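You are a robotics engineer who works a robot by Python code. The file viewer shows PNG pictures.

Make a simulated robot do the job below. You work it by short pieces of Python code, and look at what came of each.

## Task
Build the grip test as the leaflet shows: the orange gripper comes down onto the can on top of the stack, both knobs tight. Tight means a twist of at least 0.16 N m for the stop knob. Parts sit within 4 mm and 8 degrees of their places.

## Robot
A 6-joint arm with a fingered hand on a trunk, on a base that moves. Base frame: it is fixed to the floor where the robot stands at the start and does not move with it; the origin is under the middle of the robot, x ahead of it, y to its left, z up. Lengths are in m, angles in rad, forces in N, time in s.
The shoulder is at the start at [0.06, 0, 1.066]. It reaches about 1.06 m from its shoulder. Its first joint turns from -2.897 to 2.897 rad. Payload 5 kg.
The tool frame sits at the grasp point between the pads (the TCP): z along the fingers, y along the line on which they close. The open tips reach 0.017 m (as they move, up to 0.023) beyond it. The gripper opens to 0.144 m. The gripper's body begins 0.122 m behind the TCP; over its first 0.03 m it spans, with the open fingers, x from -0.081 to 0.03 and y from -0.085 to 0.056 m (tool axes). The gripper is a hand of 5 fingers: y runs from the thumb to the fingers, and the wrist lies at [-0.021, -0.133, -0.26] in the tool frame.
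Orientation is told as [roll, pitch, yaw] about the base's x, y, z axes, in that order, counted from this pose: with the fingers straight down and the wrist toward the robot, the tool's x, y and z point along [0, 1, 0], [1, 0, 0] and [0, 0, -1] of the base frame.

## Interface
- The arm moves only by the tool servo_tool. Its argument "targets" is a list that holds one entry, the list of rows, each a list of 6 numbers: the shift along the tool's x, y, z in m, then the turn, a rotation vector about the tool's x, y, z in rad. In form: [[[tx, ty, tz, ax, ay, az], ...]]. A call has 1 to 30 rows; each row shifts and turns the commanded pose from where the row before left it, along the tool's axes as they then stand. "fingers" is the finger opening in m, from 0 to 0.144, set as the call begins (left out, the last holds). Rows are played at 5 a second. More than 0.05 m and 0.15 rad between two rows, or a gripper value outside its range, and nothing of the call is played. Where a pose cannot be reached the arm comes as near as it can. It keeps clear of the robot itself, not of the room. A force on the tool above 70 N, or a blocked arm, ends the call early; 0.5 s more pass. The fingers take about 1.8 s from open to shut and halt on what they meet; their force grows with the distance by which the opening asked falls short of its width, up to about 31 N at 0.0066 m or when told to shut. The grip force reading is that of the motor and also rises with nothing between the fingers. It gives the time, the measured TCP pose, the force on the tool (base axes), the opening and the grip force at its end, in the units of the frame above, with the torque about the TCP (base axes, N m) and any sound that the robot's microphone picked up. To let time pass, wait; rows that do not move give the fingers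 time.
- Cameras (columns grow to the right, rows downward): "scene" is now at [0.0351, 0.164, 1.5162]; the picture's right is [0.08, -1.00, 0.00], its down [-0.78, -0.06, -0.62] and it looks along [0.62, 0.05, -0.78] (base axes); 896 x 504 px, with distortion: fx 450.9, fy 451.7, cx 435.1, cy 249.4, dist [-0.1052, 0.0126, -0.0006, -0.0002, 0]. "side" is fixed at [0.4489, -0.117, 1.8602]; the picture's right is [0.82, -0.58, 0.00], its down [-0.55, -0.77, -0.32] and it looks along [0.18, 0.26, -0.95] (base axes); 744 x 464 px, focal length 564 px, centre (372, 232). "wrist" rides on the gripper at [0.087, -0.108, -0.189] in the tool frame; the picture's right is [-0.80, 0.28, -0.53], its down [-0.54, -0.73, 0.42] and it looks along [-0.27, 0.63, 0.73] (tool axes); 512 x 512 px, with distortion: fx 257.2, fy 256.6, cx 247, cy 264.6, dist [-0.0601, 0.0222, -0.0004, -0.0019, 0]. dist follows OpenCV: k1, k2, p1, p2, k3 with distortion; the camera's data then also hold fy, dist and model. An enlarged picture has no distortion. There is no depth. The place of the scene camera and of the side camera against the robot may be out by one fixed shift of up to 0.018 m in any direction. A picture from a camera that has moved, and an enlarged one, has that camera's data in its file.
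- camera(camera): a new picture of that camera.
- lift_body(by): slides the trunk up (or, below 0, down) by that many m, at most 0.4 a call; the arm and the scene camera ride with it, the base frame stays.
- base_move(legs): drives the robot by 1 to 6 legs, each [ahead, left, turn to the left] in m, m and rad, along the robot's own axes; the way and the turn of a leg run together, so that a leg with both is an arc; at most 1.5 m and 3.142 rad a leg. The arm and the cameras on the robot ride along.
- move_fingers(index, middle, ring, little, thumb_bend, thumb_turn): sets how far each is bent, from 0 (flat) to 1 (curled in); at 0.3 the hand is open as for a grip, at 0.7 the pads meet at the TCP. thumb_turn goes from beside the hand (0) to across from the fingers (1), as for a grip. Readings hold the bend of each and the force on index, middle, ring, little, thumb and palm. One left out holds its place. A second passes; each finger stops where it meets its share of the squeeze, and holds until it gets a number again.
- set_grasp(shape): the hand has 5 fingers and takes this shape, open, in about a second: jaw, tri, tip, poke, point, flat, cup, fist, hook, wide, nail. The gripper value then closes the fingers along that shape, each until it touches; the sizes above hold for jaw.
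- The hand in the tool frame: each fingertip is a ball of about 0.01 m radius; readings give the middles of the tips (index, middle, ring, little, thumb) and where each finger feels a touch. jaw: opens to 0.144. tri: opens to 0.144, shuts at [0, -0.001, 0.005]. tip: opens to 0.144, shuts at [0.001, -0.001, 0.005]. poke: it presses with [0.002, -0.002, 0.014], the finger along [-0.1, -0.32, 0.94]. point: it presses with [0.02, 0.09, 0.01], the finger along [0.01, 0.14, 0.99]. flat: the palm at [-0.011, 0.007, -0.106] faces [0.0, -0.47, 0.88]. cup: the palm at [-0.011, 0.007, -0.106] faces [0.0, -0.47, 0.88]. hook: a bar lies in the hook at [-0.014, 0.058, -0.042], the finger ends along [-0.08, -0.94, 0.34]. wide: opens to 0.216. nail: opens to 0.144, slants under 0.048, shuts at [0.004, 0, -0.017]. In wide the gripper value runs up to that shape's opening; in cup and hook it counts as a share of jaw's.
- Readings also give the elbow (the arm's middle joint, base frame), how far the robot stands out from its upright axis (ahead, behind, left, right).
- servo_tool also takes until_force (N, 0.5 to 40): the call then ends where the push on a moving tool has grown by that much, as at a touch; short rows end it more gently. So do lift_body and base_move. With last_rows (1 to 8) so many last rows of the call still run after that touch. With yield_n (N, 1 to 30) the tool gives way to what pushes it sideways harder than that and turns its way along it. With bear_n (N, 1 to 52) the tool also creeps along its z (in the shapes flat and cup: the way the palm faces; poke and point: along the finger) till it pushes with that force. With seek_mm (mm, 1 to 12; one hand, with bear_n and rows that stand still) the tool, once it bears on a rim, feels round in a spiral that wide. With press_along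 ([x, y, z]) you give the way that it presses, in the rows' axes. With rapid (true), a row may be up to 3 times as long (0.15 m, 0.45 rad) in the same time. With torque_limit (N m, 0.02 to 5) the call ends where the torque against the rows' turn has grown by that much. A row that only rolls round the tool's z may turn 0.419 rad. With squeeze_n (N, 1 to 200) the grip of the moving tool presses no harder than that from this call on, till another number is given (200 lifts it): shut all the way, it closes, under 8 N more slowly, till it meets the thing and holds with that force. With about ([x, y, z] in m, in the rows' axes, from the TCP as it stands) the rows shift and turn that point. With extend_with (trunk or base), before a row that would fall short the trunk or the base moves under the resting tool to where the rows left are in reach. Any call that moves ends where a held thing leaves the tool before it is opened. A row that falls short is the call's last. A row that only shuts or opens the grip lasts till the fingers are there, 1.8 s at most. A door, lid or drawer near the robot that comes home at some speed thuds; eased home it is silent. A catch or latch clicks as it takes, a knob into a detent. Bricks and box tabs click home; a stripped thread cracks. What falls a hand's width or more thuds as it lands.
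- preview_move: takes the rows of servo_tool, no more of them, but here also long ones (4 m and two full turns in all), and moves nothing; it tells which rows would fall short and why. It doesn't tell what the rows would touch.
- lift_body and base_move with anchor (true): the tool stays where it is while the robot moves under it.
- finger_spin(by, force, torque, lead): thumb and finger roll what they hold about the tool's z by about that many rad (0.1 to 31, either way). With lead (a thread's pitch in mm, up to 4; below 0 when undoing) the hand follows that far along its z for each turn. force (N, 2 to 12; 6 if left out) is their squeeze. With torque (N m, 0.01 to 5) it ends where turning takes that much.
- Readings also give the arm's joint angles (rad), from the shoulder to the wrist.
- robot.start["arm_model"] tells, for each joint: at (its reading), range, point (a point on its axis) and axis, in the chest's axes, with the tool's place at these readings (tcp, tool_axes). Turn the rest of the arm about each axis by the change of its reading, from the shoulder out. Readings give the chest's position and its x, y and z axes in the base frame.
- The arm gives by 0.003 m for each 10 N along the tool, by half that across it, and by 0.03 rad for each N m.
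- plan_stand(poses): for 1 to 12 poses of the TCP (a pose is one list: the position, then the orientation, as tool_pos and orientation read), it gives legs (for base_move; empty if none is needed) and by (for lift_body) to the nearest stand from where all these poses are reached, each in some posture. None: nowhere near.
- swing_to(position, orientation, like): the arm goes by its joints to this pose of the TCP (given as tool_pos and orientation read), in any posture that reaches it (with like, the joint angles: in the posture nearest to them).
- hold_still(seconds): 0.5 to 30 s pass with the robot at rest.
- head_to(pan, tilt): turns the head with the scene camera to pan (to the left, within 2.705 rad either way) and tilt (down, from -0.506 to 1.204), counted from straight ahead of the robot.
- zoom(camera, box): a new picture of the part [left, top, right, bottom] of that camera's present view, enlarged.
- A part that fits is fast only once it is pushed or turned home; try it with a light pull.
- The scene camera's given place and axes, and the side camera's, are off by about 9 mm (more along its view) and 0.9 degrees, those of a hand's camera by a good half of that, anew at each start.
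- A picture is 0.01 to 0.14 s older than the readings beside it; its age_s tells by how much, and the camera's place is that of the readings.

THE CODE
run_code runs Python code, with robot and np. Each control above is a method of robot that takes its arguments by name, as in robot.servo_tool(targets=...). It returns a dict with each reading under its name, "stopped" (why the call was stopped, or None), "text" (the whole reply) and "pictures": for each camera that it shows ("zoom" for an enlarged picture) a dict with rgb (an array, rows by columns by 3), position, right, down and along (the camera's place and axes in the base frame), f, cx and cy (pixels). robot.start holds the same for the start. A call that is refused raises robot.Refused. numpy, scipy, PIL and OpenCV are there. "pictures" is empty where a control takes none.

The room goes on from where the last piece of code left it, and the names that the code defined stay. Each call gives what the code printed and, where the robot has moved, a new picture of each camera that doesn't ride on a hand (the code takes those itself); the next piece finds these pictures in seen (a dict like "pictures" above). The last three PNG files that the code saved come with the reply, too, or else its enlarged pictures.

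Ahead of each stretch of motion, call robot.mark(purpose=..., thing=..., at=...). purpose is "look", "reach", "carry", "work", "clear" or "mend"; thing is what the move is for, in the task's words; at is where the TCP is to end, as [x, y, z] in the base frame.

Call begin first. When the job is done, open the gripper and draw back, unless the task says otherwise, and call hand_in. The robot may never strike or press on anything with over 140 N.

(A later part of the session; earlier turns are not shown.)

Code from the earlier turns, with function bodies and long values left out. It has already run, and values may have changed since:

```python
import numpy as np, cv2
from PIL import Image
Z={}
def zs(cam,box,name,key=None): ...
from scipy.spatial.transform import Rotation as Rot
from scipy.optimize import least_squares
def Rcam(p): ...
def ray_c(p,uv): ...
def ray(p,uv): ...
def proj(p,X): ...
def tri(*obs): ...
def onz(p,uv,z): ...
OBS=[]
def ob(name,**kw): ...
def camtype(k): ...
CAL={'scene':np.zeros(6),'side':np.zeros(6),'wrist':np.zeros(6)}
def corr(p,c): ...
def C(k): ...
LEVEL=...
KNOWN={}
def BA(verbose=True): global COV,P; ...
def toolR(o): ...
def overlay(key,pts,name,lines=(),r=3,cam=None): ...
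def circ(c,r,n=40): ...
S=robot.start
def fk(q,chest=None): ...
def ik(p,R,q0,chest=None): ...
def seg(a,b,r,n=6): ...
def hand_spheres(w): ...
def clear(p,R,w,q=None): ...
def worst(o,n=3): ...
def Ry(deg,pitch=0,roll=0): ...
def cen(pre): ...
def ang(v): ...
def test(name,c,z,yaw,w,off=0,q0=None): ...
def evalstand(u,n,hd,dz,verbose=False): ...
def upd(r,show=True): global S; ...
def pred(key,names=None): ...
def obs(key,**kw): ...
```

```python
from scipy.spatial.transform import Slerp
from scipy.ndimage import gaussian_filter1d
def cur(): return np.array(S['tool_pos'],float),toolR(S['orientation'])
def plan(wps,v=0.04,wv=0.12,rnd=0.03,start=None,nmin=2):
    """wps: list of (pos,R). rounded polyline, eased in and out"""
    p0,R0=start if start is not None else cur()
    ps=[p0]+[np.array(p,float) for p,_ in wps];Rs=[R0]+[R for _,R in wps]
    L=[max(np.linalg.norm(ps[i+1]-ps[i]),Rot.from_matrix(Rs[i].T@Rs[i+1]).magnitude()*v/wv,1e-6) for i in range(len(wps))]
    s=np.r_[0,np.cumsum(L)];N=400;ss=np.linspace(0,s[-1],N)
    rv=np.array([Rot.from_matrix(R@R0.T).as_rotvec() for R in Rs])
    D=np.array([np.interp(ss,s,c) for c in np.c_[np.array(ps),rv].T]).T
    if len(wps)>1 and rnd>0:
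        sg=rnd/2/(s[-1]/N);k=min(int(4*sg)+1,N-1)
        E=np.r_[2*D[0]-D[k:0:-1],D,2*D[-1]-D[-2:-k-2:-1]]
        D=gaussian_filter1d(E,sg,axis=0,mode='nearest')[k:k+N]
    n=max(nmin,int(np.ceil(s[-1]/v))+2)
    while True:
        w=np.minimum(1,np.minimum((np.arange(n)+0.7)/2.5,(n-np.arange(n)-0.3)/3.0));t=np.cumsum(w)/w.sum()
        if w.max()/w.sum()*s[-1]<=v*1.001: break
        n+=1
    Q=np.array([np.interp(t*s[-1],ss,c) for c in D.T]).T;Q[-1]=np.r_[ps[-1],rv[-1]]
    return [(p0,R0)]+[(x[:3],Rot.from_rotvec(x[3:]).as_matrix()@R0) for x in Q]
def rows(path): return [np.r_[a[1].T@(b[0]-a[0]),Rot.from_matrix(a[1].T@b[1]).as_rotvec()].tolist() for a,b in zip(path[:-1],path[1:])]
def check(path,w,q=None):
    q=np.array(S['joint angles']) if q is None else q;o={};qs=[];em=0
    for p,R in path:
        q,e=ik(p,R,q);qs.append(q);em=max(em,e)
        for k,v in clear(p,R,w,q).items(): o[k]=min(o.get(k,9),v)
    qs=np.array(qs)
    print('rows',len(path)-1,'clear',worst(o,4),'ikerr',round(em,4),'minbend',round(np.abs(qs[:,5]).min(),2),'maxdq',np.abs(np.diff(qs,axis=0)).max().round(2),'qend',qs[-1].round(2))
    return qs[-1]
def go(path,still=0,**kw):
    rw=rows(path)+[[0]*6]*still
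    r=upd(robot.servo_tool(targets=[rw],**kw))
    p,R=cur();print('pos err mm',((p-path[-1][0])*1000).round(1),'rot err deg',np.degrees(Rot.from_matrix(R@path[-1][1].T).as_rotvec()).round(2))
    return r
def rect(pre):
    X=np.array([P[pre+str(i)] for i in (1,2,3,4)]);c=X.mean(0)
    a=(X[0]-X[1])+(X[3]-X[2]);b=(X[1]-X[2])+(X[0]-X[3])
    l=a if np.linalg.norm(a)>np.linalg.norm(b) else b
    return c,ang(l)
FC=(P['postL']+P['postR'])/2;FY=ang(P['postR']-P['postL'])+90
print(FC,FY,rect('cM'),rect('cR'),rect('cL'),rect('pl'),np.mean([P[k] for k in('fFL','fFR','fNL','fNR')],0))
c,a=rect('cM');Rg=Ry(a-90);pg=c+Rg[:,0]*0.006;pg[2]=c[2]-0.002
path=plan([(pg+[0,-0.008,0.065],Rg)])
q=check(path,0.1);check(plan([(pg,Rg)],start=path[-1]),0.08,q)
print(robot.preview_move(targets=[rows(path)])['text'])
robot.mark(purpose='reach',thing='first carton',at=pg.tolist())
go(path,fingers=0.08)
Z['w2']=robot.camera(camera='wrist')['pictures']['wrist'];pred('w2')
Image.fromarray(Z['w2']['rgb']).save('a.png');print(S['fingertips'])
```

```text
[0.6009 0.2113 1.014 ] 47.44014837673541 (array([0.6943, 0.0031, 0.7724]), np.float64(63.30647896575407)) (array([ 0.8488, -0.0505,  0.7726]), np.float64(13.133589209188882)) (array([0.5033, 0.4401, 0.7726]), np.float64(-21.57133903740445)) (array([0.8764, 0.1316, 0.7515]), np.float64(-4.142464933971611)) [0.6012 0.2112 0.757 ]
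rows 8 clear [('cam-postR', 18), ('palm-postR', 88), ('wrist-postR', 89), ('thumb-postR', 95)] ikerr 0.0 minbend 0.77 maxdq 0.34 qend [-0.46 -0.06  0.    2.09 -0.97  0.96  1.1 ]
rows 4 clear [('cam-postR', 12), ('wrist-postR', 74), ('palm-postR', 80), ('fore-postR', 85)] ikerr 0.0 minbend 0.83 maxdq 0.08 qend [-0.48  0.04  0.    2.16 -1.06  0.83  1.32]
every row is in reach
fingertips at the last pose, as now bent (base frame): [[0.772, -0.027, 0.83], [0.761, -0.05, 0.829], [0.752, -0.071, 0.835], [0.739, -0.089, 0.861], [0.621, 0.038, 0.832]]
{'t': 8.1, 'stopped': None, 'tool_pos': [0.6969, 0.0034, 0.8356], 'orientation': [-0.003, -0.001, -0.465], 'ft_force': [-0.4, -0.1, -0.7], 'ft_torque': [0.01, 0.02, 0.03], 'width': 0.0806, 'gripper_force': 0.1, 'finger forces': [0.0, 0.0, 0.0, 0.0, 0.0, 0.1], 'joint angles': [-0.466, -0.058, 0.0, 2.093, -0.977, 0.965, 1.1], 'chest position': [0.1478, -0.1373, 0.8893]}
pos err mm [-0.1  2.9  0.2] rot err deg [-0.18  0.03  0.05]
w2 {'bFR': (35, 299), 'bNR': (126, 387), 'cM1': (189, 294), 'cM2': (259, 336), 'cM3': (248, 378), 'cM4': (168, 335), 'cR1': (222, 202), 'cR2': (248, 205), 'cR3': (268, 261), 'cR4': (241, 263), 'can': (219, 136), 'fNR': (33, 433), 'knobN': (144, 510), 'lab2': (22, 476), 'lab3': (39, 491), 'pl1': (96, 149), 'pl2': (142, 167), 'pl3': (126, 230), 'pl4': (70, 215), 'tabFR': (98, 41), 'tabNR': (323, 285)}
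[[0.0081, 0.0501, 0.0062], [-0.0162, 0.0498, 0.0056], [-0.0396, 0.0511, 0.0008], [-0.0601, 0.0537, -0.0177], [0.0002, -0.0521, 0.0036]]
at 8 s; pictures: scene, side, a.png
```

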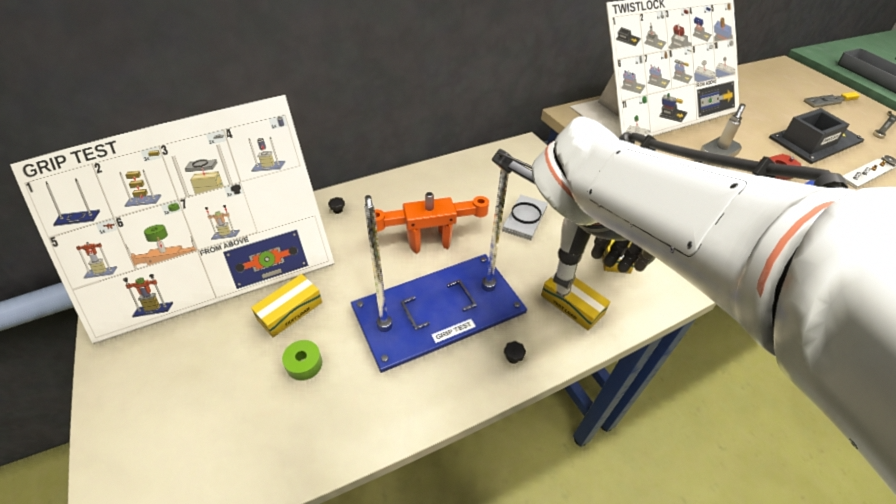

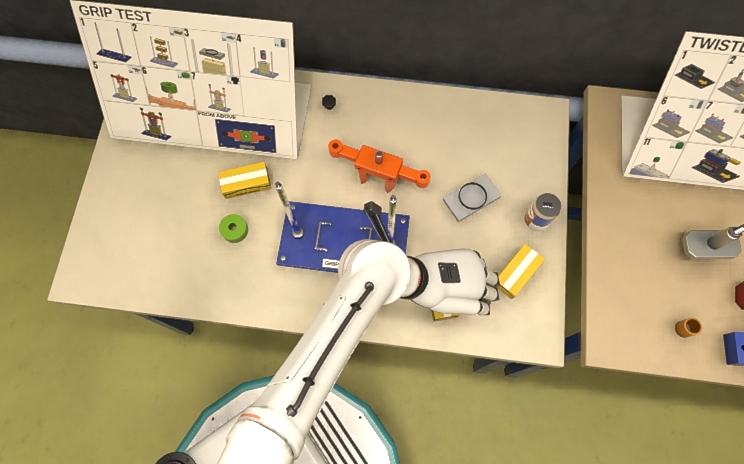

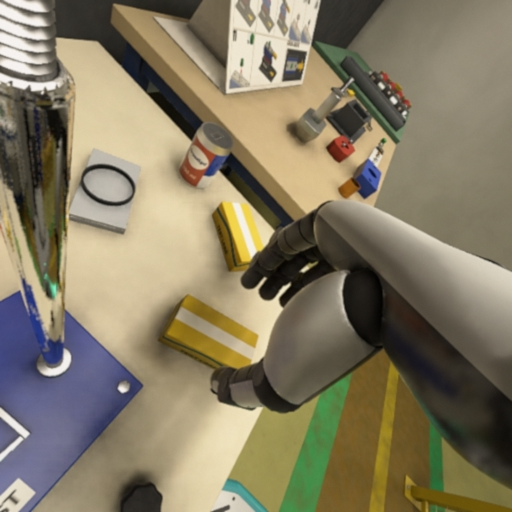

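```python
zs('wrist',[100,260,290,450],'a.png','w2_a');pred('w2_a')
zs('wrist',[60,110,270,280],'b.png','w2_b');pred('w2_b')
zs('wrist',[0,330,180,512],'c.png','w2_c');pred('w2_c')
print(proj(C('w2'),[P['postR']-[0,0,d] for d in (0,0.007,0.014,0.1,0.25)]))
```

```text
w2_a {'bNR': (73, 337), 'cM1': (244, 90), 'cM2': (425, 199), 'cM3': (397, 312), 'cM4': (188, 196), 'cR3': (450, 3), 'cR4': (380, 9)}
w2_b {'cM1': (319, 497), 'cR1': (398, 278), 'cR2': (459, 285), 'cR3': (506, 418), 'cR4': (442, 424), 'can': (389, 118), 'pl1': (90, 146), 'pl2': (204, 192), 'pl3': (168, 343), 'pl4': (28, 307)}
w2_c {'bNR': (356, 158), 'cM4': (474, 13), 'fNR': (95, 292), 'knobN': (401, 507), 'lab2': (66, 412), 'lab3': (113, 452)}
[[ 20.5979 -70.6614]
 [ 33.6054  27.7288]
 [ 38.4653  88.8494]
 [ 51.7015 302.4472]
 [ 56.4801 361.4308]]
at 8 s; pictures: a.png, b.png, c.png
```

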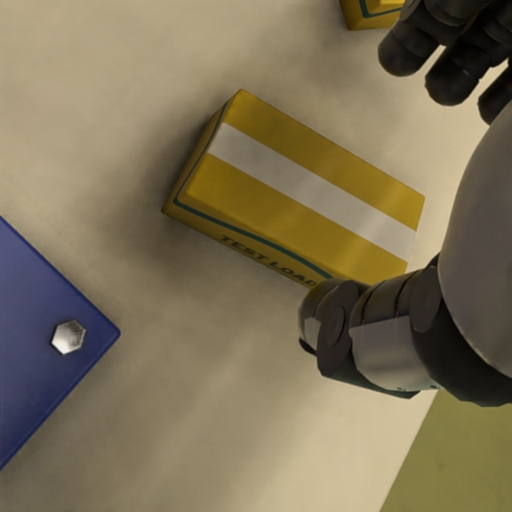

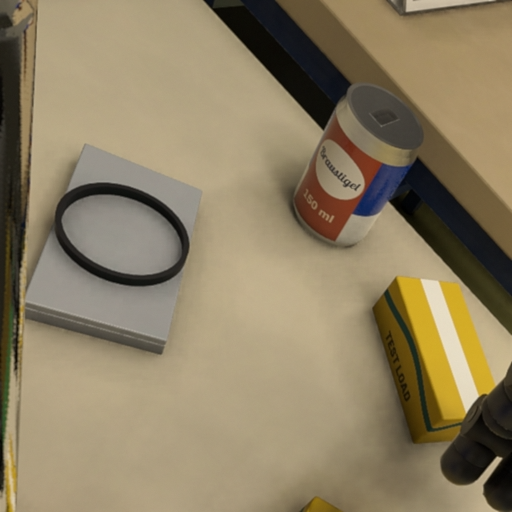

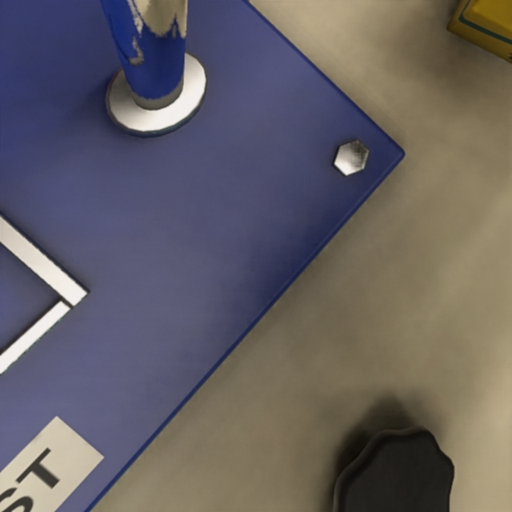

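```python
obs('w2_a',bNR=(69,337),cM1=(241,89),cM2=(425,197),cM4=(183,192))
obs('w2_b',cM1=(317,496),cR1=(397,277),cR2=(458,282),can=(385,117),pl1=(85,144),pl2=(202,191),pl3=(165,340),pl4=(26,304))
obs('w2_c',bNR=(351,158),fNR=(89,293),lab2=(57,416),lab3=(104,457))
obs('w2',shR=(24,74)); obs('sc1_grip',shR=(659,96),shL=(82,266)); obs('sc_grip',shR=(728,74),shL=(310,334)); obs('sd_grip',shR=(443,380)); obs('sd_left',shL=(459,169))
LEVEL.append(['shL','shR'])
VERT=[('postL','shL'),('postR','shR')]
def grp(k):
    g=k.split('_')[0]
    return 'sd' if g.startswith('sd') else 'sc' if g=='sc0' else g
NU={}
def C(k): return corr(Z[k],CAL[camtype(k)]+NU.get(grp(k),0))
def BA(verbose=True):
    global P,COV
    names=sorted({o[0] for o in OBS}); idx={n:i for i,n in enumerate(names)}
    X0=np.array([P[m] if m in P else tri(*[(C(k),uv) for n,k,uv in OBS if n==m])[0] for m in names])
    G=sorted({grp(o[1]) for o in OBS});gi=np.array([G.index(grp(o[1])) for o in OBS])
    rc=np.array([ray_c(Z[k],uv) for n,k,uv in OBS]); Rs=np.array([Rcam(Z[k]) for n,k,uv in OBS]); Os=np.array([Z[k]['position'] for n,k,uv in OBS])
    ct=np.array([['scene','side','wrist'].index(camtype(k)) for n,k,uv in OBS]); pi=np.array([idx[n] for n,k,uv in OBS])
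    dist=np.linalg.norm(X0[pi]-Os,axis=1)
    sig=np.hypot(np.array([1.0/Z[k]['f'] for n,k,uv in OBS]),0.0004/dist)
    pri=np.array([[.009,.009,.011,.009,.009,.009],[.009,.009,.011,.009,.009,.009],[.004,.004,.007,.007,.007,.007]])
    gp=np.array([[.0006]*3+[.0012]*3 for g in G]);n0=18+6*len(G)
    def f(x):
        c=x[:18].reshape(3,6);nu=x[18:n0].reshape(-1,6);X=x[n0:].reshape(-1,3)
        cc=c[ct]+nu[gi];dR=Rot.from_rotvec(cc[:,3:]).as_matrix()
        v=np.einsum('nij,ni->nj',Rs,X[pi]-Os)-cc[:,:3]
        v=np.einsum('nij,ni->nj',dR,v); v/=np.linalg.norm(v,axis=1)[:,None]
        r=[((v-rc)/sig[:,None]).ravel(),(c/pri).ravel(),(nu/gp).ravel()]
        for g in LEVEL:
            z=X[[idx[n] for n in g],2]; r.append((z-z.mean())/0.0005)
        for a,b in VERT: r.append((X[idx[a]]-X[idx[b]])[:2]/0.0003)
        m=X[[idx[n] for n in ['bFL','bNL','bFR','bNR']]].mean(0)-X[[idx['postL'],idx['postR']]].mean(0)
        r.append(m[:2]/0.0004)
        for n,(Y,s) in KNOWN.items():
            if n in idx: r.append((X[idx[n]]-Y)/s)
        return np.concatenate(r)
    s=least_squares(f,np.r_[CAL['scene'],CAL['side'],CAL['wrist'],np.ravel([NU.get(g,np.zeros(6)) for g in G]),X0.ravel()],loss='soft_l1',f_scale=2)
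    for i,k in enumerate(['scene','side','wrist']): CAL[k]=s.x[6*i:6*i+6]
    for i,g in enumerate(G): NU[g]=s.x[18+6*i:24+6*i]
    P.update({n:s.x[n0+3*i:n0+3+3*i] for n,i in idx.items()})
    COV=np.linalg.inv(s.jac.T@s.jac); sd=np.sqrt(np.diag(COV))
    res=np.linalg.norm(s.fun[:3*len(OBS)].reshape(-1,3),axis=1)
    print('cost',s.cost,'n',len(OBS)); print(CAL);print('wrist sd',sd[12:18])
    print('big',[(o[0],o[1],round(r,1)) for o,r in zip(OBS,res) if r>2.5])
    for n in (names if verbose is True else verbose or []): print(n,P[n],sd[n0+3*idx[n]:n0+3+3*idx[n]])
BA(['postL','postR','shR','bNR','lab1','cM1','tabNR','fNR','can','pin']);print(NU)
print(rect('cM'))
p,R=cur();T=np.array(S['fingertips'])@R.T+p
def sph_outline(cam,c,r):
    d=c-cam['position'];d/=np.linalg.norm(d);a=np.cross(d,[0,0,1.]);a/=np.linalg.norm(a);b=np.cross(d,a)
    t=np.linspace(0,2*np.pi,30);return c+r*(np.outer(np.cos(t),a)+np.outer(np.sin(t),b))
overlay('w2_a',T,'a.png',[sph_outline(C('w2_a'),t,0.01) for t in T])
zs('scene',[530,210,680,330],'b.png','sc2_h')
overlay('sc2_h',T,'b.png',[sph_outline(C('sc2_h'),t,0.01) for t in T])
```

```text
cost 66.1667582411419 n 203
{'scene': array([ 0.0062,  0.0002, -0.0001, -0.0062,  0.0036, -0.0035]), 'side': array([ 0.0019, -0.0023,  0.0022, -0.0002, -0.0056,  0.0006]), 'wrist': array([-0.0013, -0.0004, -0.0045,  0.0124, -0.001 , -0.0017])}
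wrist sd [0.0028 0.0023 0.0033 0.0024 0.0019 0.0028]
big [('cR4', 'sc_right', np.float64(2.7)), ('cR4', 'sd_right', np.float64(2.6)), ('cM4', 'w0_right', np.float64(2.9))]
postL [0.5336 0.2734 1.0126] [0.002  0.0021 0.0042]
postR [0.6732 0.1453 1.0126] [0.0018 0.0019 0.0042]
shR [0.6732 0.1452 0.9998] [0.0018 0.0019 0.0042]
bNR [0.6515 0.0892 0.7526] [0.0018 0.0019 0.0044]
lab1 [0.5462 0.1985 0.7497] [0.002  0.002  0.0045]
cM1 [0.7413 0.035  0.7713] [0.0018 0.0018 0.0044]
tabNR [ 0.8067 -0.2463  0.7362] [0.003  0.0024 0.0052]
fNR [0.6235 0.1505 0.7557] [0.0019 0.0019 0.0045]
can [0.9612 0.0137 0.8238] [0.0021 0.0019 0.0045]
pin [0.7451 0.2836 0.8547] [0.0021 0.002  0.0045]
{'sc': array([-0.0002, -0.0003, -0.0002,  0.0005, -0.0001,  0.0002]), 'sc1': array([ 0.0002,  0.0003,  0.0002, -0.0006,  0.0002, -0.0002]), 'sd': array([ 0.    , -0.    ,  0.    , -0.    , -0.0001,  0.    ]), 'w0': array([ 0.0001, -0.0001, -0.0001,  0.0006,  0.0001,  0.    ]), 'w1': array([-0.0002, -0.    , -0.0001, -0.    , -0.0005, -0.    ]), 'w2': array([ 0.0001,  0.0001,  0.0002, -0.0003,  0.0003, -0.    ])}
(array([0.6967, 0.0016, 0.771 ]), np.float64(63.38043190477958))
at 8 s; pictures: a.png, b.png
```

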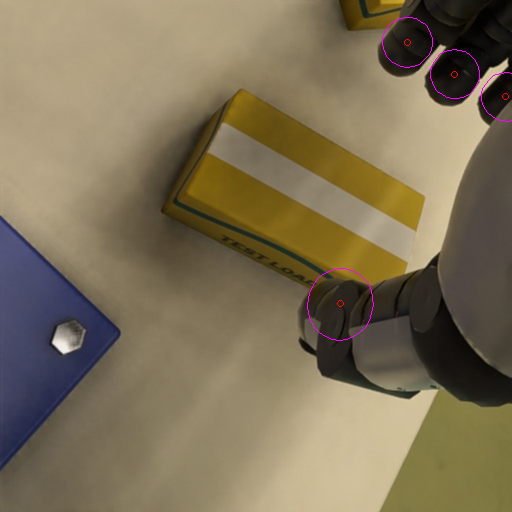

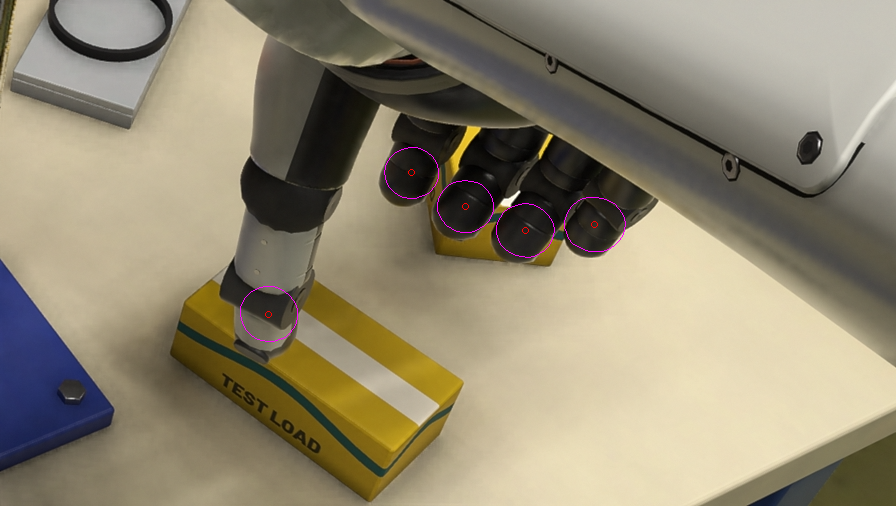

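```python
c,a=rect('cM');Rg=Ry(a-90);pg=c+Rg[:,0]*0.006;pg[2]=c[2]-0.007
path=plan([(pg,Rg)],v=0.025);check(path,0.08)
go(path)
upd(robot.servo_tool(targets=[[[0]*6]],fingers=0.0,squeeze_n=12))
print(S['text'])
zs('wrist',[120,220,320,420],'a.png','w3_a');pred('w3_a')
zs('scene',[520,230,650,340],'b.png','sc3_h');pred('sc3_h')
```

```text
rows 5 clear [('cam-postR', 12), ('wrist-postR', 74), ('palm-postR', 80), ('fore-postR', 84)] ikerr 0.0 minbend 0.81 maxdq 0.08 qend [-0.47  0.05  0.    2.17 -1.07  0.81  1.34]
{'t': 9.6, 'stopped': None, 'tool_pos': [0.6987, 0.0051, 0.763], 'orientation': [0.003, 0.005, -0.466], 'ft_force': [0.1, -0.3, 0.1], 'ft_torque': [0.02, 0.03, 0.05], 'width': 0.0806, 'gripper_force': 0.0, 'finger forces': [0.0, 0.1, 0.0, 0.0, 0.0, 0.0], 'joint angles': [-0.464, 0.044, 0.0, 2.175, -1.056, 0.805, 1.328], 'chest position': [0.1479, -0.1372, 0.8893]}
pos err mm [-0.7 -1.8 -1. ] rot err deg [ 0.28  0.18 -0.08]
{'t': 12.7, 'stopped': None, 'tool_pos': [0.6988, 0.005, 0.7632], 'orientation': [0.003, 0.005, -0.466], 'ft_force': [-0.7, 0.3, 0.3], 'ft_torque': [-0.02, 0.0, 0.04], 'width': 0.0, 'gripper_force': 11.9, 'finger forces': [0.1, 0.0, 0.1, 0.0, 0.0, 0.1], 'joint angles': [-0.464, 0.044, 0.0, 2.175, -1.056, 0.805, 1.328], 'chest position': [0.1479, -0.1372, 0.8893]}
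t: 12.7
tool_pos: [0.6988, 0.005, 0.7632]
orientation: [0.003, 0.005, -0.466]
ft_force: [-0.7, 0.3, 0.3]
mean force: [0.1, 0.1, -0.09]
ft_torque: [-0.02, 0.0, 0.04]
width: 0.0
gripper_force: 11.9
shape: jaw
bend: [0.7, 0.71, 0.71, 0.71, 0.71, 1.0]
finger forces: [0.1, 0.0, 0.1, 0.0, 0.0, 0.1]
fingertips: [[0.009, 0.0059, 0.0061], [-0.0148, 0.0069, 0.005], [-0.0389, 0.0066, 0.0008], [-0.0613, 0.0096, -0.0184], [0.0004, -0.0081, 0.004]]
joint angles: [-0.464, 0.044, 0.0, 2.175, -1.056, 0.805, 1.328]
elbow: [0.2557, -0.1122, 1.2405]
joints allow a turn about the tool's z of: [3.142, -0.524]
trunk travel left (down, up): [-0.295, 0.295]
robot x, y, heading: [0.1473, -0.1391, -0.001]
stands out: [0.612, 0.319, 0.319, 0.319]
chest position: [0.1479, -0.1372, 0.8893]
chest axes: [[1.0, 0.0001, -0.0006], [-0.0001, 1.0, -0.0008], [0.0006, 0.0008, 1.0]]
head pan, tilt: [0.382, 0.798]
w3_a {'bNR': (63, 420), 'cM1': (254, 129), 'cM2': (458, 261), 'cM3': (438, 390), 'cM4': (196, 248), 'cR3': (465, 47), 'cR4': (394, 49)}
sc3_h {'bNR': (131, 338), 'cM1': (336, 176), 'cM2': (562, 331), 'cM3': (481, 413), 'cM4': (253, 244), 'cR3': (684, 145), 'cR4': (552, 134), 'pl3': (197, 31)}
at 13 s; pictures: scene, side, a.png, b.png
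```

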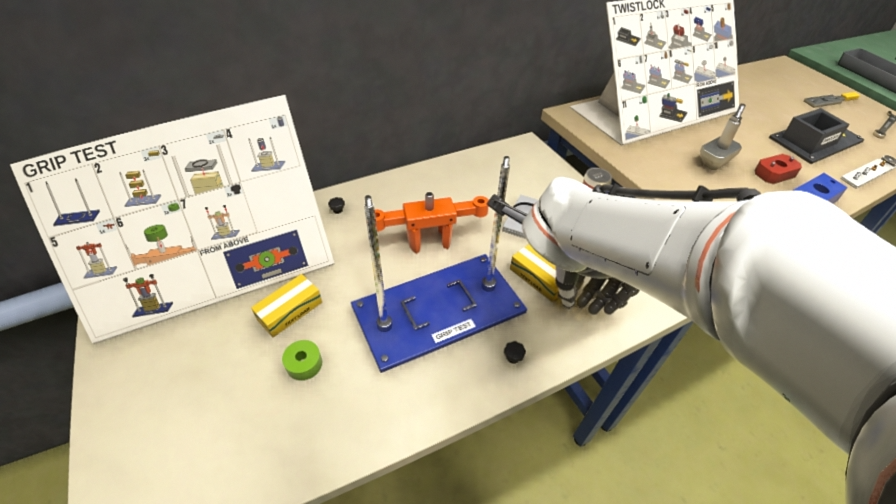

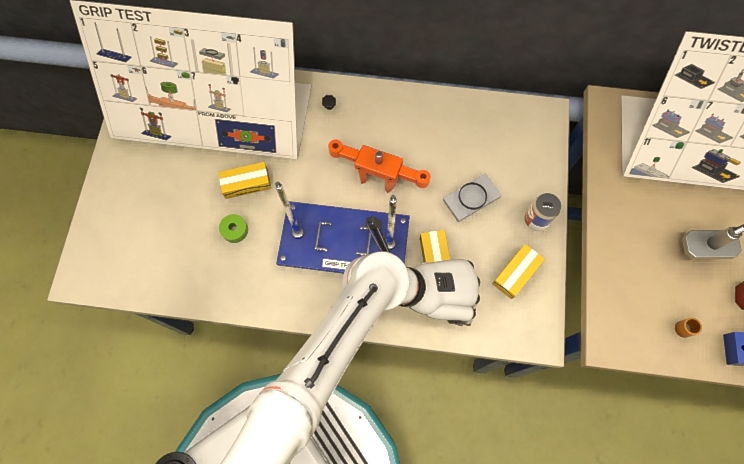

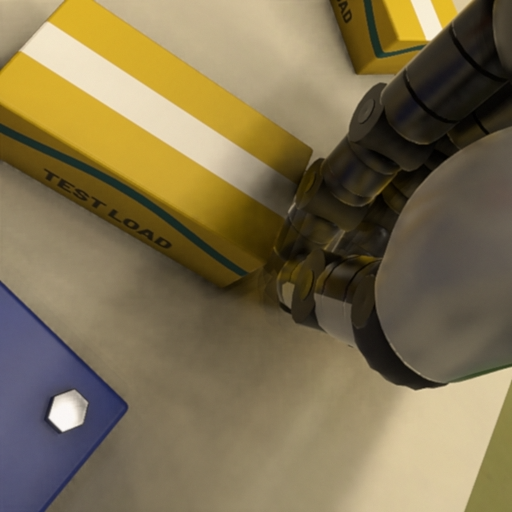

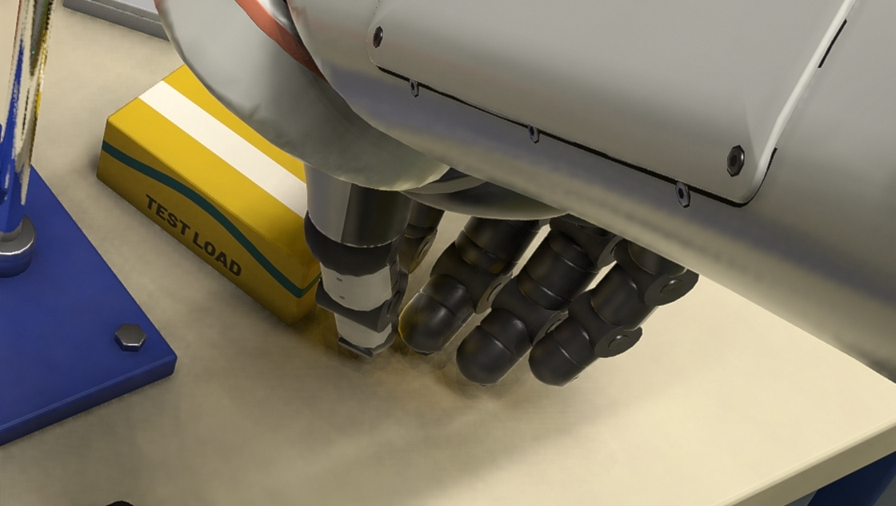

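```python
zs('side',[385,205,485,275],'a.png','sd_cM')
zs('wrist',[60,170,280,390],'b.png','w3_b')
pred('w3_b');pred('sd_cM')
for uv in ((311,151),(0,97)): print(onz(C('w3_a'),uv,0.771))
for uv in ((107,119),(182,66)): print(onz(C('sc3_h'),uv,0.771))
```

```text
w3_b {'bNR': (199, 498), 'cM1': (371, 234), 'cM4': (319, 342), 'cR1': (441, 5), 'cR2': (503, 18), 'cR4': (497, 162), 'pl3': (192, 59), 'pl4': (31, 7)}
sd_cM {'bFR': (160, 99), 'bNR': (120, 443), 'cM1': (470, 402), 'cM4': (307, 428), 'pl3': (530, 101)}
[0.7364 0.0114 0.771 ]
[0.7378 0.1178 0.771 ]
[0.7372 0.124  0.771 ]
[0.777  0.1036 0.771 ]
at 13 s; pictures: a.png, b.png
```

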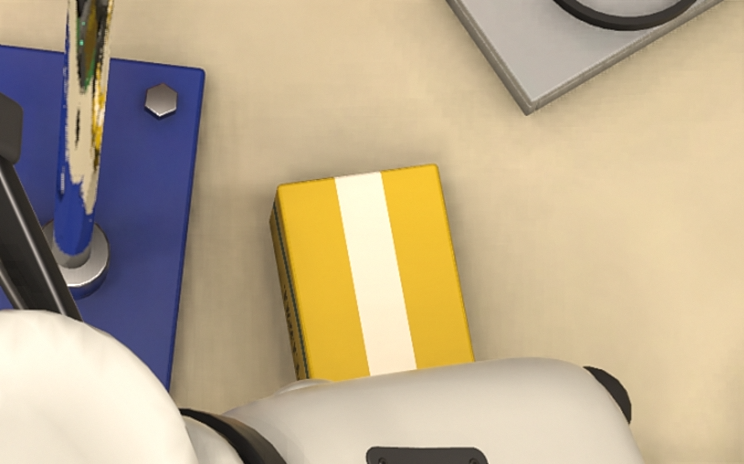

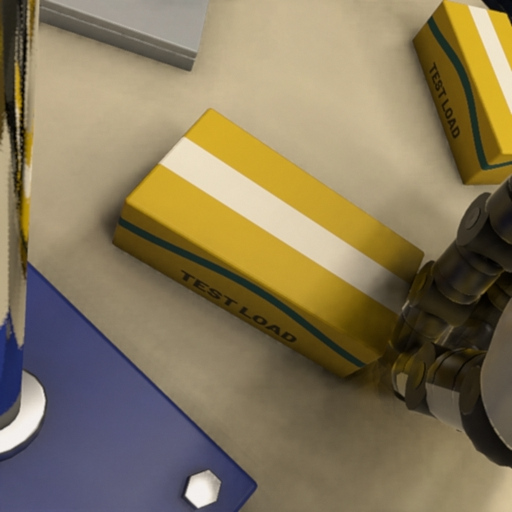

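```python
CH=P['cM1'][2]
a1=(onz(C('sd_cM'),(278,185),CH)+onz(C('w3_b'),(126,201),CH))/2;a2=(onz(C('sd_cM'),(438,164),CH)+onz(C('w3_b'),(211,108),CH))/2;a3=onz(C('w3_b'),(424,250),CH)
print(a1,a2,a3,ang(a2-a3),ang(a2-a1),(a1+a3)/2)
cM_new=((a1+a3)/2,ang(a2-a3))
c,a=rect('cR');Rg=Ry(a-90);pg=c+Rg[:,0]*0.004;pg[2]=c[2]-0.007
p,R=cur()
path=plan([(p+[0,0,0.10]-R[:,0]*0.004,R),(pg+[0,0,0.085],Rg)],rnd=0.03)
q=check(path,0.0);check(plan([(pg,Rg)],start=path[-1]),0.1,q)
robot.mark(purpose='reach',thing='first carton',at=pg.tolist())
go(path)
upd(robot.set_grasp(shape='tri'));print(S['fingertips'],S['bend'])
Z['w4']=robot.camera(camera='wrist')['pictures']['wrist'];pred('w4')
Image.fromarray(Z['w4']['rgb']).save('a.png')
```

```text
[0.7369 0.1229 0.7713] [0.7812 0.1    0.7713] [0.7382 0.0107 0.7713] 64.27906805138747 -27.3593647248961 [0.7376 0.0668 0.7713]
rows 13 clear [('cam-postR', 12), ('wrist-postR', 62), ('fore-postR', 72), ('palm-postR', 82)] ikerr 0.0 minbend 0.8 maxdq 0.12 qend [-0.34  0.57  0.    1.23 -1.18  1.75  1.26]
rows 5 clear [('fore-postR', 64), ('wrist-postR', 81), ('palm-postR', 167), ('cam-postR', 180)] ikerr 0.0 minbend 1.56 maxdq 0.06 qend [-0.34  0.63  0.    1.35 -1.13  1.56  1.45]
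{'t': 15.9, 'stopped': None, 'tool_pos': [0.852, -0.0517, 0.8491], 'orientation': [0.002, -0.003, -1.338], 'ft_force': [-0.2, -0.3, -0.8], 'ft_torque': [-0.02, 0.0, -0.04], 'width': 0.0, 'gripper_force': 12.3, 'finger forces': [0.1, 0.0, 0.0, 0.0, 0.0, 0.0], 'joint angles': [-0.34, 0.56, 0.0, 1.243, -1.183, 1.742, 1.264], 'chest position': [0.1478, -0.1366, 0.8885]}
pos err mm [-2.4 -0.7 -0. ] rot err deg [-0.14 -0.15  0.19]
{'t': 16.8, 'stopped': None, 'tool_pos': [0.852, -0.0514, 0.8494], 'orientation': [0.002, -0.004, -1.338], 'ft_force': [0.3, 0.2, 0.2], 'ft_torque': [-0.01, 0.05, -0.02], 'width': 0.1364, 'gripper_force': 0.2, 'finger forces': [0.0, 0.0, 0.0, 0.0, 0.0, 0.0], 'joint angles': [-0.342, 0.56, 0.0, 1.243, -1.183, 1.742, 1.264], 'chest position': [0.1478, -0.1366, 0.8885]}
[[0.0128, 0.0771, 0.0061], [-0.013, 0.0739, 0.0077], [-0.0347, -0.0109, -0.0764], [-0.0508, -0.0123, -0.0841], [0.0004, -0.0753, 0.0053]] [0.33, 0.34, 0.94, 0.94, 0.33, 0.98]
w4 {'cM1': (245, 480), 'cM2': (304, 420), 'cM3': (324, 461), 'cR1': (164, 339), 'cR2': (184, 301), 'cR3': (253, 341), 'cR4': (242, 381), 'can': (94, 296), 'pl2': (27, 420), 'pl3': (122, 511), 'tabNR': (283, 277)}
at 17 s; pictures: scene, side, a.png
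```

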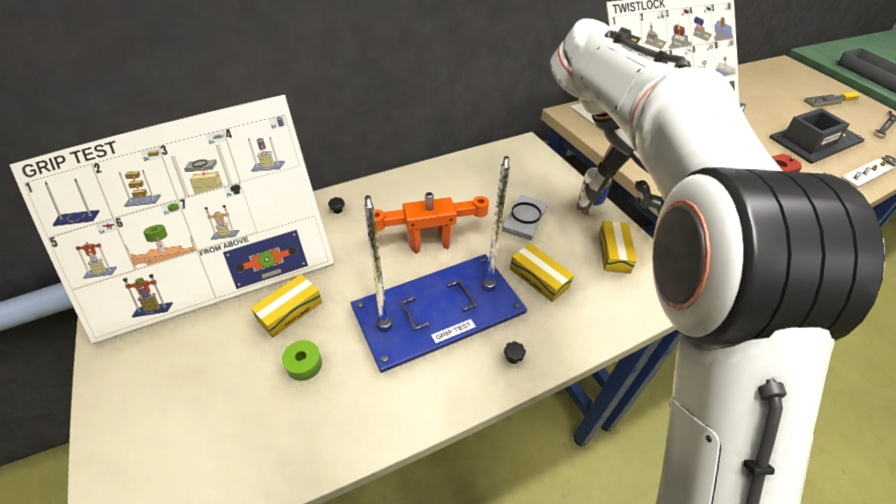

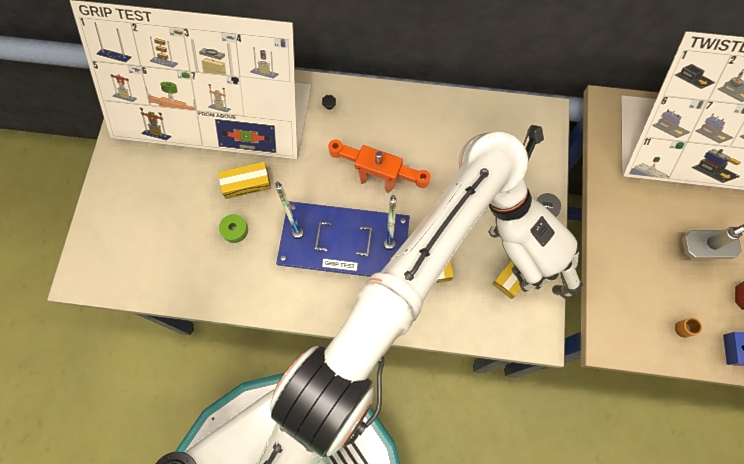

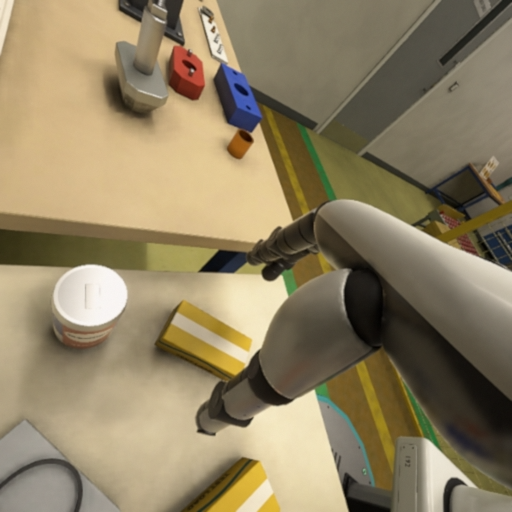

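```python
zs('wrist',[40,240,270,400],'a.png','w4_a');pred('w4_a')
zs('wrist',[0,380,132,512],'b.png','w4_b');pred('w4_b')
zs('scene',[490,225,610,315],'c.png','sc4_cM')
```

```text
w4_a {'cR1': (282, 293), 'cR2': (325, 210), 'cR3': (474, 297), 'cR4': (450, 385), 'can': (126, 200)}
w4_b {'pl2': (105, 160), 'pl3': (464, 509)}
at 17 s; pictures: a.png, b.png, c.png
```

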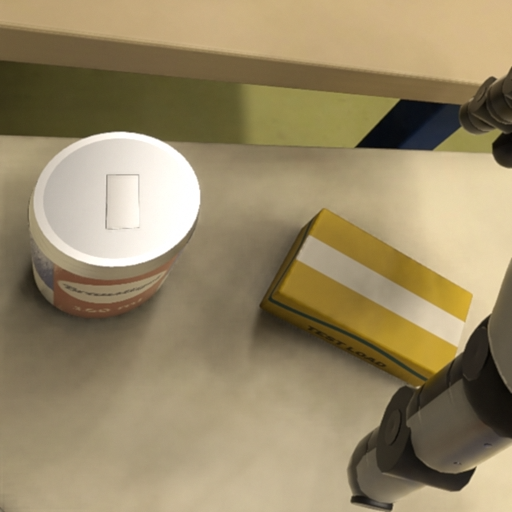

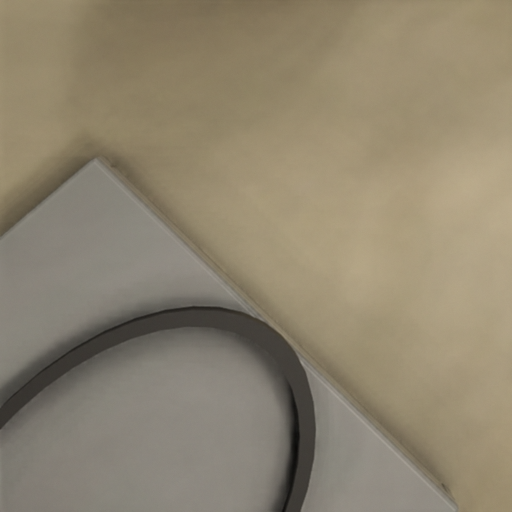

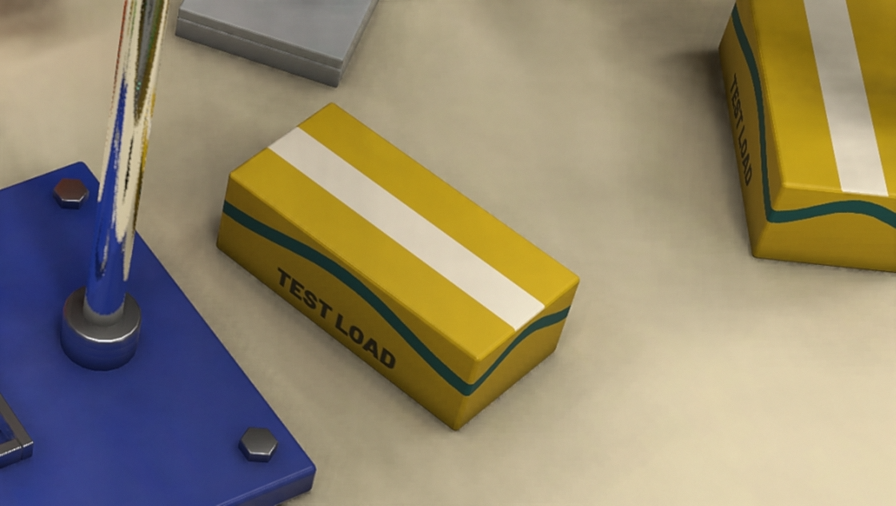

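```python
obs('w4_a',cR1=(279,291),cR2=(324,209),cR3=(472,296),can=(118,199))
obs('w4_b',pl2=(97,158),pl3=(455,509))
obs('sc4_cM',bFR=(71,191),bNR=(258,442),cN1=(331,102),cN2=(579,280),cN3=(474,362),cN4=(229,174),cR4=(780,183),pl3=(342,63))
obs('sd_cM',cN4=(278,185),cN1=(438,164),bFR=(161,100));obs('w3_b',cN4=(126,201),cN1=(211,108),cN2=(424,250),bNR=(203,489))
OBS[:]=[o for o in OBS]
P['cN3']=onz(C('sc4_cM'),(474,362),CH);LEVEL[5]+=['cN1','cN2','cN3','cN4']
BA(['postL','postR','lab1','cR1','tabNR','can'])
print(rect('cR'),rect('cN'))
c,a=rect('cR');Rg=Ry(a-90);pg=c+Rg[:,0]*0.005;pg[2]=c[2]-0.007
path=plan([(pg,Rg)],v=0.022);check(path,0.1)
go(path,fingers=0.066);print(S['fingertips'])
```

```text
cost 81.59145186830017 n 224
{'scene': array([ 0.0076, -0.0009,  0.0009, -0.0062,  0.0039, -0.0034]), 'side': array([ 0.0035, -0.0025,  0.0025, -0.0001, -0.0054,  0.0005]), 'wrist': array([-0.0005, -0.0011, -0.0038,  0.0126, -0.0004, -0.0014])}
wrist sd [0.0025 0.002  0.003  0.0022 0.0019 0.0025]
big [('cR4', 'sd_right', np.float64(2.8)), ('cM4', 'w0_right', np.float64(2.9)), ('cR4', 'sc4_cM', np.float64(3.2))]
postL [0.5352 0.2723 1.0132] [0.0016 0.0015 0.0042]
postR [0.6746 0.1444 1.0132] [0.0012 0.0011 0.0041]
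lab1 [0.5478 0.1974 0.7507] [0.0014 0.0014 0.0044]
cR1 [ 0.8945 -0.0179  0.7724] [0.001  0.001  0.0043]
tabNR [ 0.8079 -0.2469  0.7373] [0.0024 0.0016 0.005 ]
can [0.9628 0.013  0.8244] [0.0012 0.0011 0.0043]
(array([ 0.8518, -0.0527,  0.7724]), np.float64(13.137261303320278)) (array([0.7362, 0.0674, 0.7723]), np.float64(62.40518209090859))
rows 7 clear [('fore-postR', 64), ('wrist-postR', 82), ('palm-postR', 163), ('cam-postR', 177)] ikerr 0.0 minbend 1.57 maxdq 0.04 qend [-0.34  0.64  0.    1.34 -1.13  1.57  1.44]
{'t': 18.8, 'stopped': None, 'tool_pos': [0.8579, -0.0523, 0.7667], 'orientation': [-0.004, -0.003, -1.344], 'ft_force': [0.3, 0.9, -0.5], 'ft_torque': [-0.04, 0.0, -0.01], 'width': 0.0654, 'gripper_force': 0.1, 'finger forces': [0.0, 0.0, 0.0, 0.0, 0.0, 0.1], 'joint angles': [-0.337, 0.635, 0.0, 1.332, -1.131, 1.578, 1.436], 'chest position': [0.1478, -0.1365, 0.8885]}
pos err mm [ 1.3 -0.7  1.3] rot err deg [-0.22  0.18 -0.14]
[[0.0118, 0.043, 0.0051], [-0.0117, 0.0417, 0.0045], [-0.0352, -0.0104, -0.0797], [-0.0506, -0.0112, -0.0876], [0.0003, -0.044, 0.0047]]
at 19 s; pictures: scene, side
```

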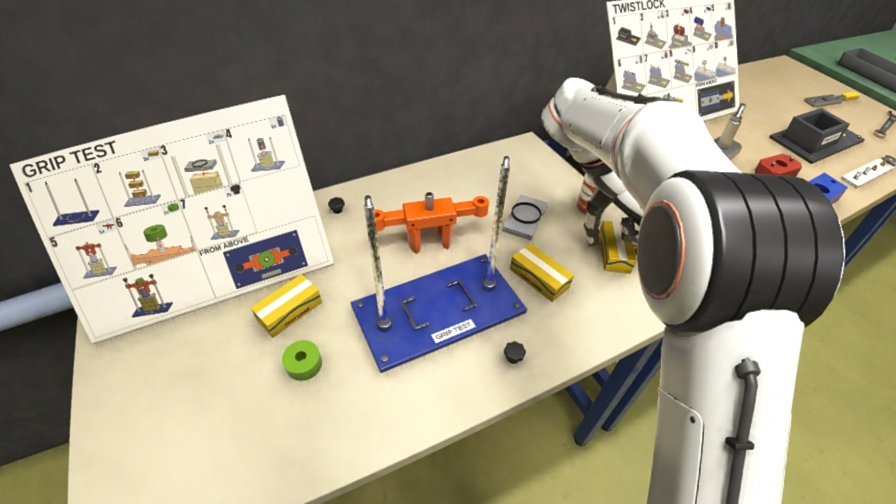

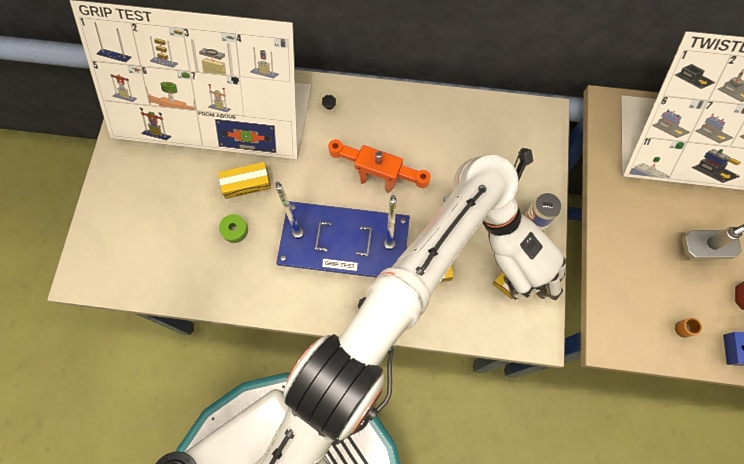

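```python
upd(robot.servo_tool(targets=[[[0]*6]],fingers=0.046,squeeze_n=12))
print(S['text'])
zs('wrist',[120,220,320,420],'a.png','w5_a');pred('w5_a')
zs('scene',[565,195,665,280],'b.png','sc5_h');pred('sc5_h')
```

```text
{'t': 20.3, 'stopped': None, 'tool_pos': [0.8562, -0.054, 0.7665], 'orientation': [-0.003, -0.003, -1.344], 'ft_force': [-0.3, -1.3, -0.6], 'ft_torque': [0.06, 0.01, -0.01], 'width': 0.0453, 'gripper_force': 7.5, 'finger forces': [5.0, 5.2, 0.0, 0.0, 9.9, 0.0], 'joint angles': [-0.337, 0.635, 0.0, 1.333, -1.131, 1.576, 1.436], 'chest position': [0.1478, -0.1366, 0.8885]}
t: 20.3
tool_pos: [0.8562, -0.054, 0.7665]
orientation: [-0.003, -0.003, -1.344]
ft_force: [-0.3, -1.3, -0.6]
mean force: [0.02, -0.06, -0.16]
ft_torque: [0.06, 0.01, -0.01]
width: 0.0453
gripper_force: 7.5
shape: tri
bend: [0.57, 0.57, 0.99, 1.0, 0.58, 1.0]
finger forces: [5.0, 5.2, 0.0, 0.0, 9.9, 0.0]
fingertips: [[0.0115, 0.033, 0.0062], [-0.0122, 0.0332, 0.0047], [-0.0361, -0.0096, -0.0858], [-0.0511, -0.0099, -0.0936], [0.0013, -0.0334, 0.0041]]
touch: [[0.0124, 0.025, 0.0057], [-0.0124, 0.0254, 0.0052], -, -, [0.0014, -0.0252, 0.004]]
joint angles: [-0.337, 0.635, 0.0, 1.333, -1.131, 1.576, 1.436]
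elbow: [0.4351, -0.0572, 1.1511]
joints allow a turn about the tool's z of: [0.873, -1.222]
trunk travel left (down, up): [-0.295, 0.295]
robot x, y, heading: [0.1473, -0.1391, -0.001]
stands out: [0.786, 0.319, 0.319, 0.319]
chest position: [0.1478, -0.1366, 0.8885]
chest axes: [[1.0, 0.0, -0.0014], [0.0, 1.0, -0.0009], [0.0014, 0.0009, 1.0]]
head pan, tilt: [0.382, 0.798]
w5_a {'cR1': (200, 253), 'cR2': (252, 137), 'cR3': (457, 268), 'cR4': (438, 393), 'tabNR': (501, 92)}
sc5_h {'cM1': (126, 435), 'cR1': (373, 158), 'cR2': (525, 171), 'cR3': (577, 396), 'cR4': (406, 380), 'pl2': (40, 54), 'cN2': (197, 474)}
at 20 s; pictures: scene, side, a.png, b.png
```

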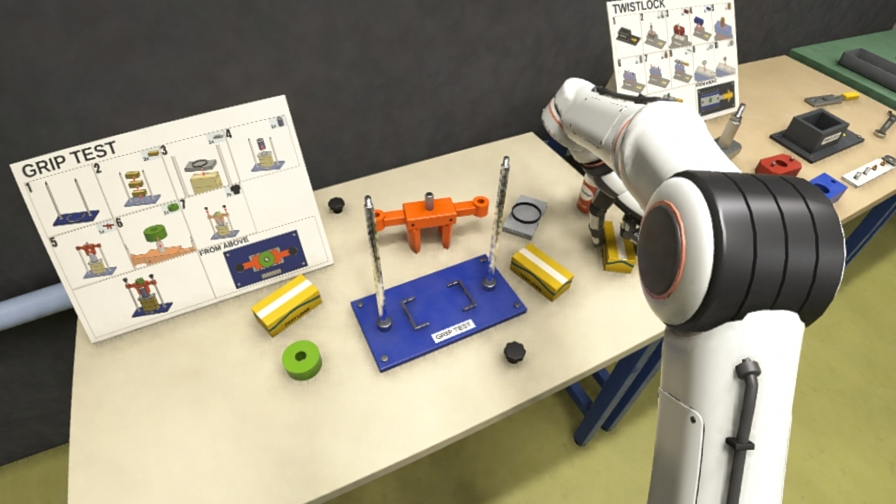

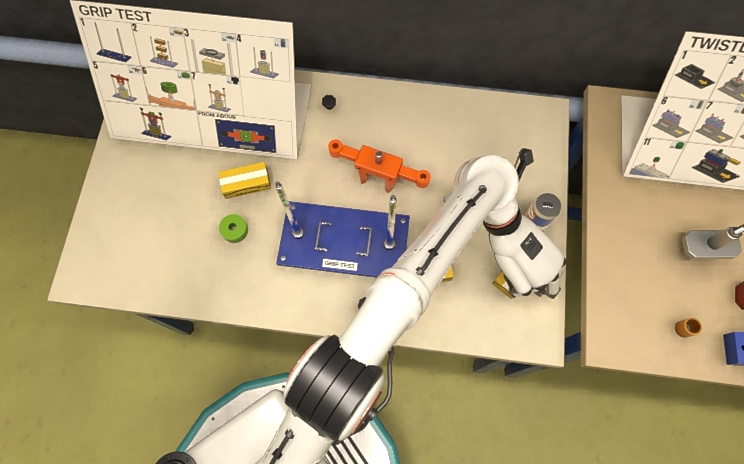

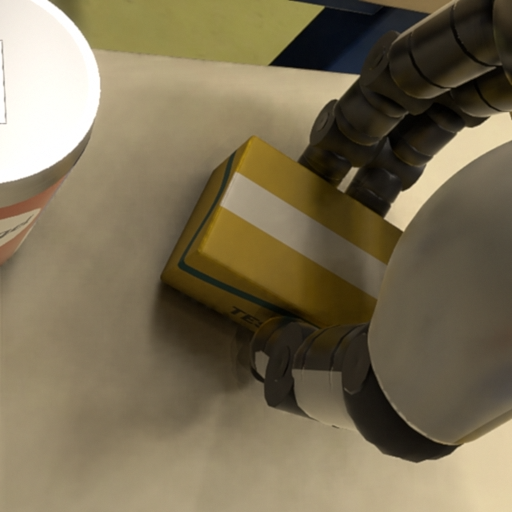

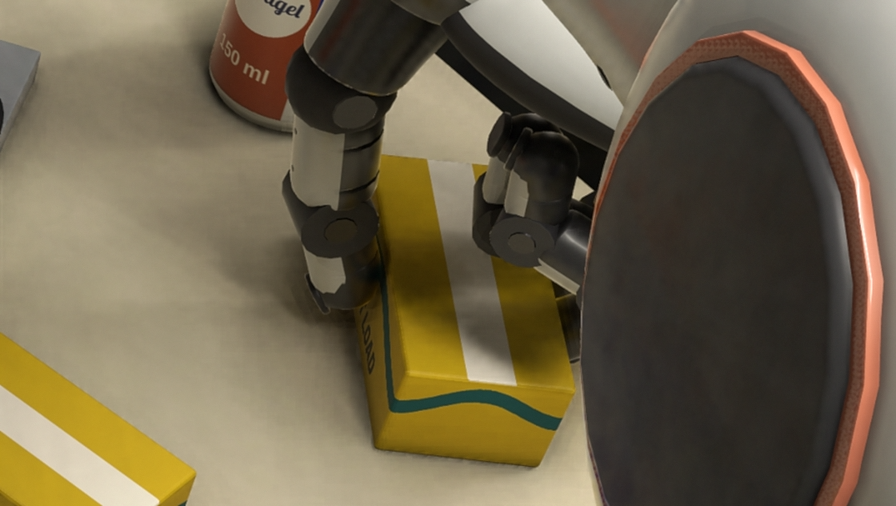

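```python
HELD=[]
_hs=hand_spheres
def hand_spheres(w):
    L=_hs(w)
    if len(HELD): L['held']=np.array(HELD)
    return L
def box_sph(c,l,w,h): 
    return [np.r_[np.array(c)+[x,y,z],0.003] for x in np.linspace(-l/2,l/2,7) for y in np.linspace(-w/2,w/2,5) for z in (-h/2,h/2)]
HELD=box_sph((-0.004,0,0.011),0.1,0.05,0.035)
FC=(P['postL']+P['postR'])/2;FY=ang(P['postR']-P['postL'])+90;RF=Ry(FY);FX,FN=RF[:,0],RF[:,1];BZ=P['lab1'][2]
def at(x,n,z): return np.r_[(FC+FX*x+FN*n)[:2],z]
p,R=cur()
path=plan([(p+[0,0,0.10],R),(at(-0.13,-0.11,0.97),Ry(5)),(at(0.004,-0.045,0.95),RF),(at(0.004,0,0.89),RF),(at(0.004,0,BZ+0.029+0.022),RF)],rnd=0.035,v=0.044,wv=0.135)
check(path,0.05)
print(robot.preview_move(targets=[rows(path)])['text'])
```

```text
rows 25 clear [('fing-postR', -2), ('palm-postR', 12), ('held-postR', 33), ('held-postL', 36)] ikerr 0.0 minbend 0.46 maxdq 0.16 qend [-0.63 -0.03  0.    2.16  0.19  0.46 -0.55]
every row is in reach
fingertips at the last pose, as now bent (base frame): [[0.617, 0.246, 0.797], [0.634, 0.23, 0.798], [0.622, 0.182, 0.888], [0.634, 0.171, 0.897], [0.579, 0.189, 0.798]]
at 20 s; pictures: scene, side
```

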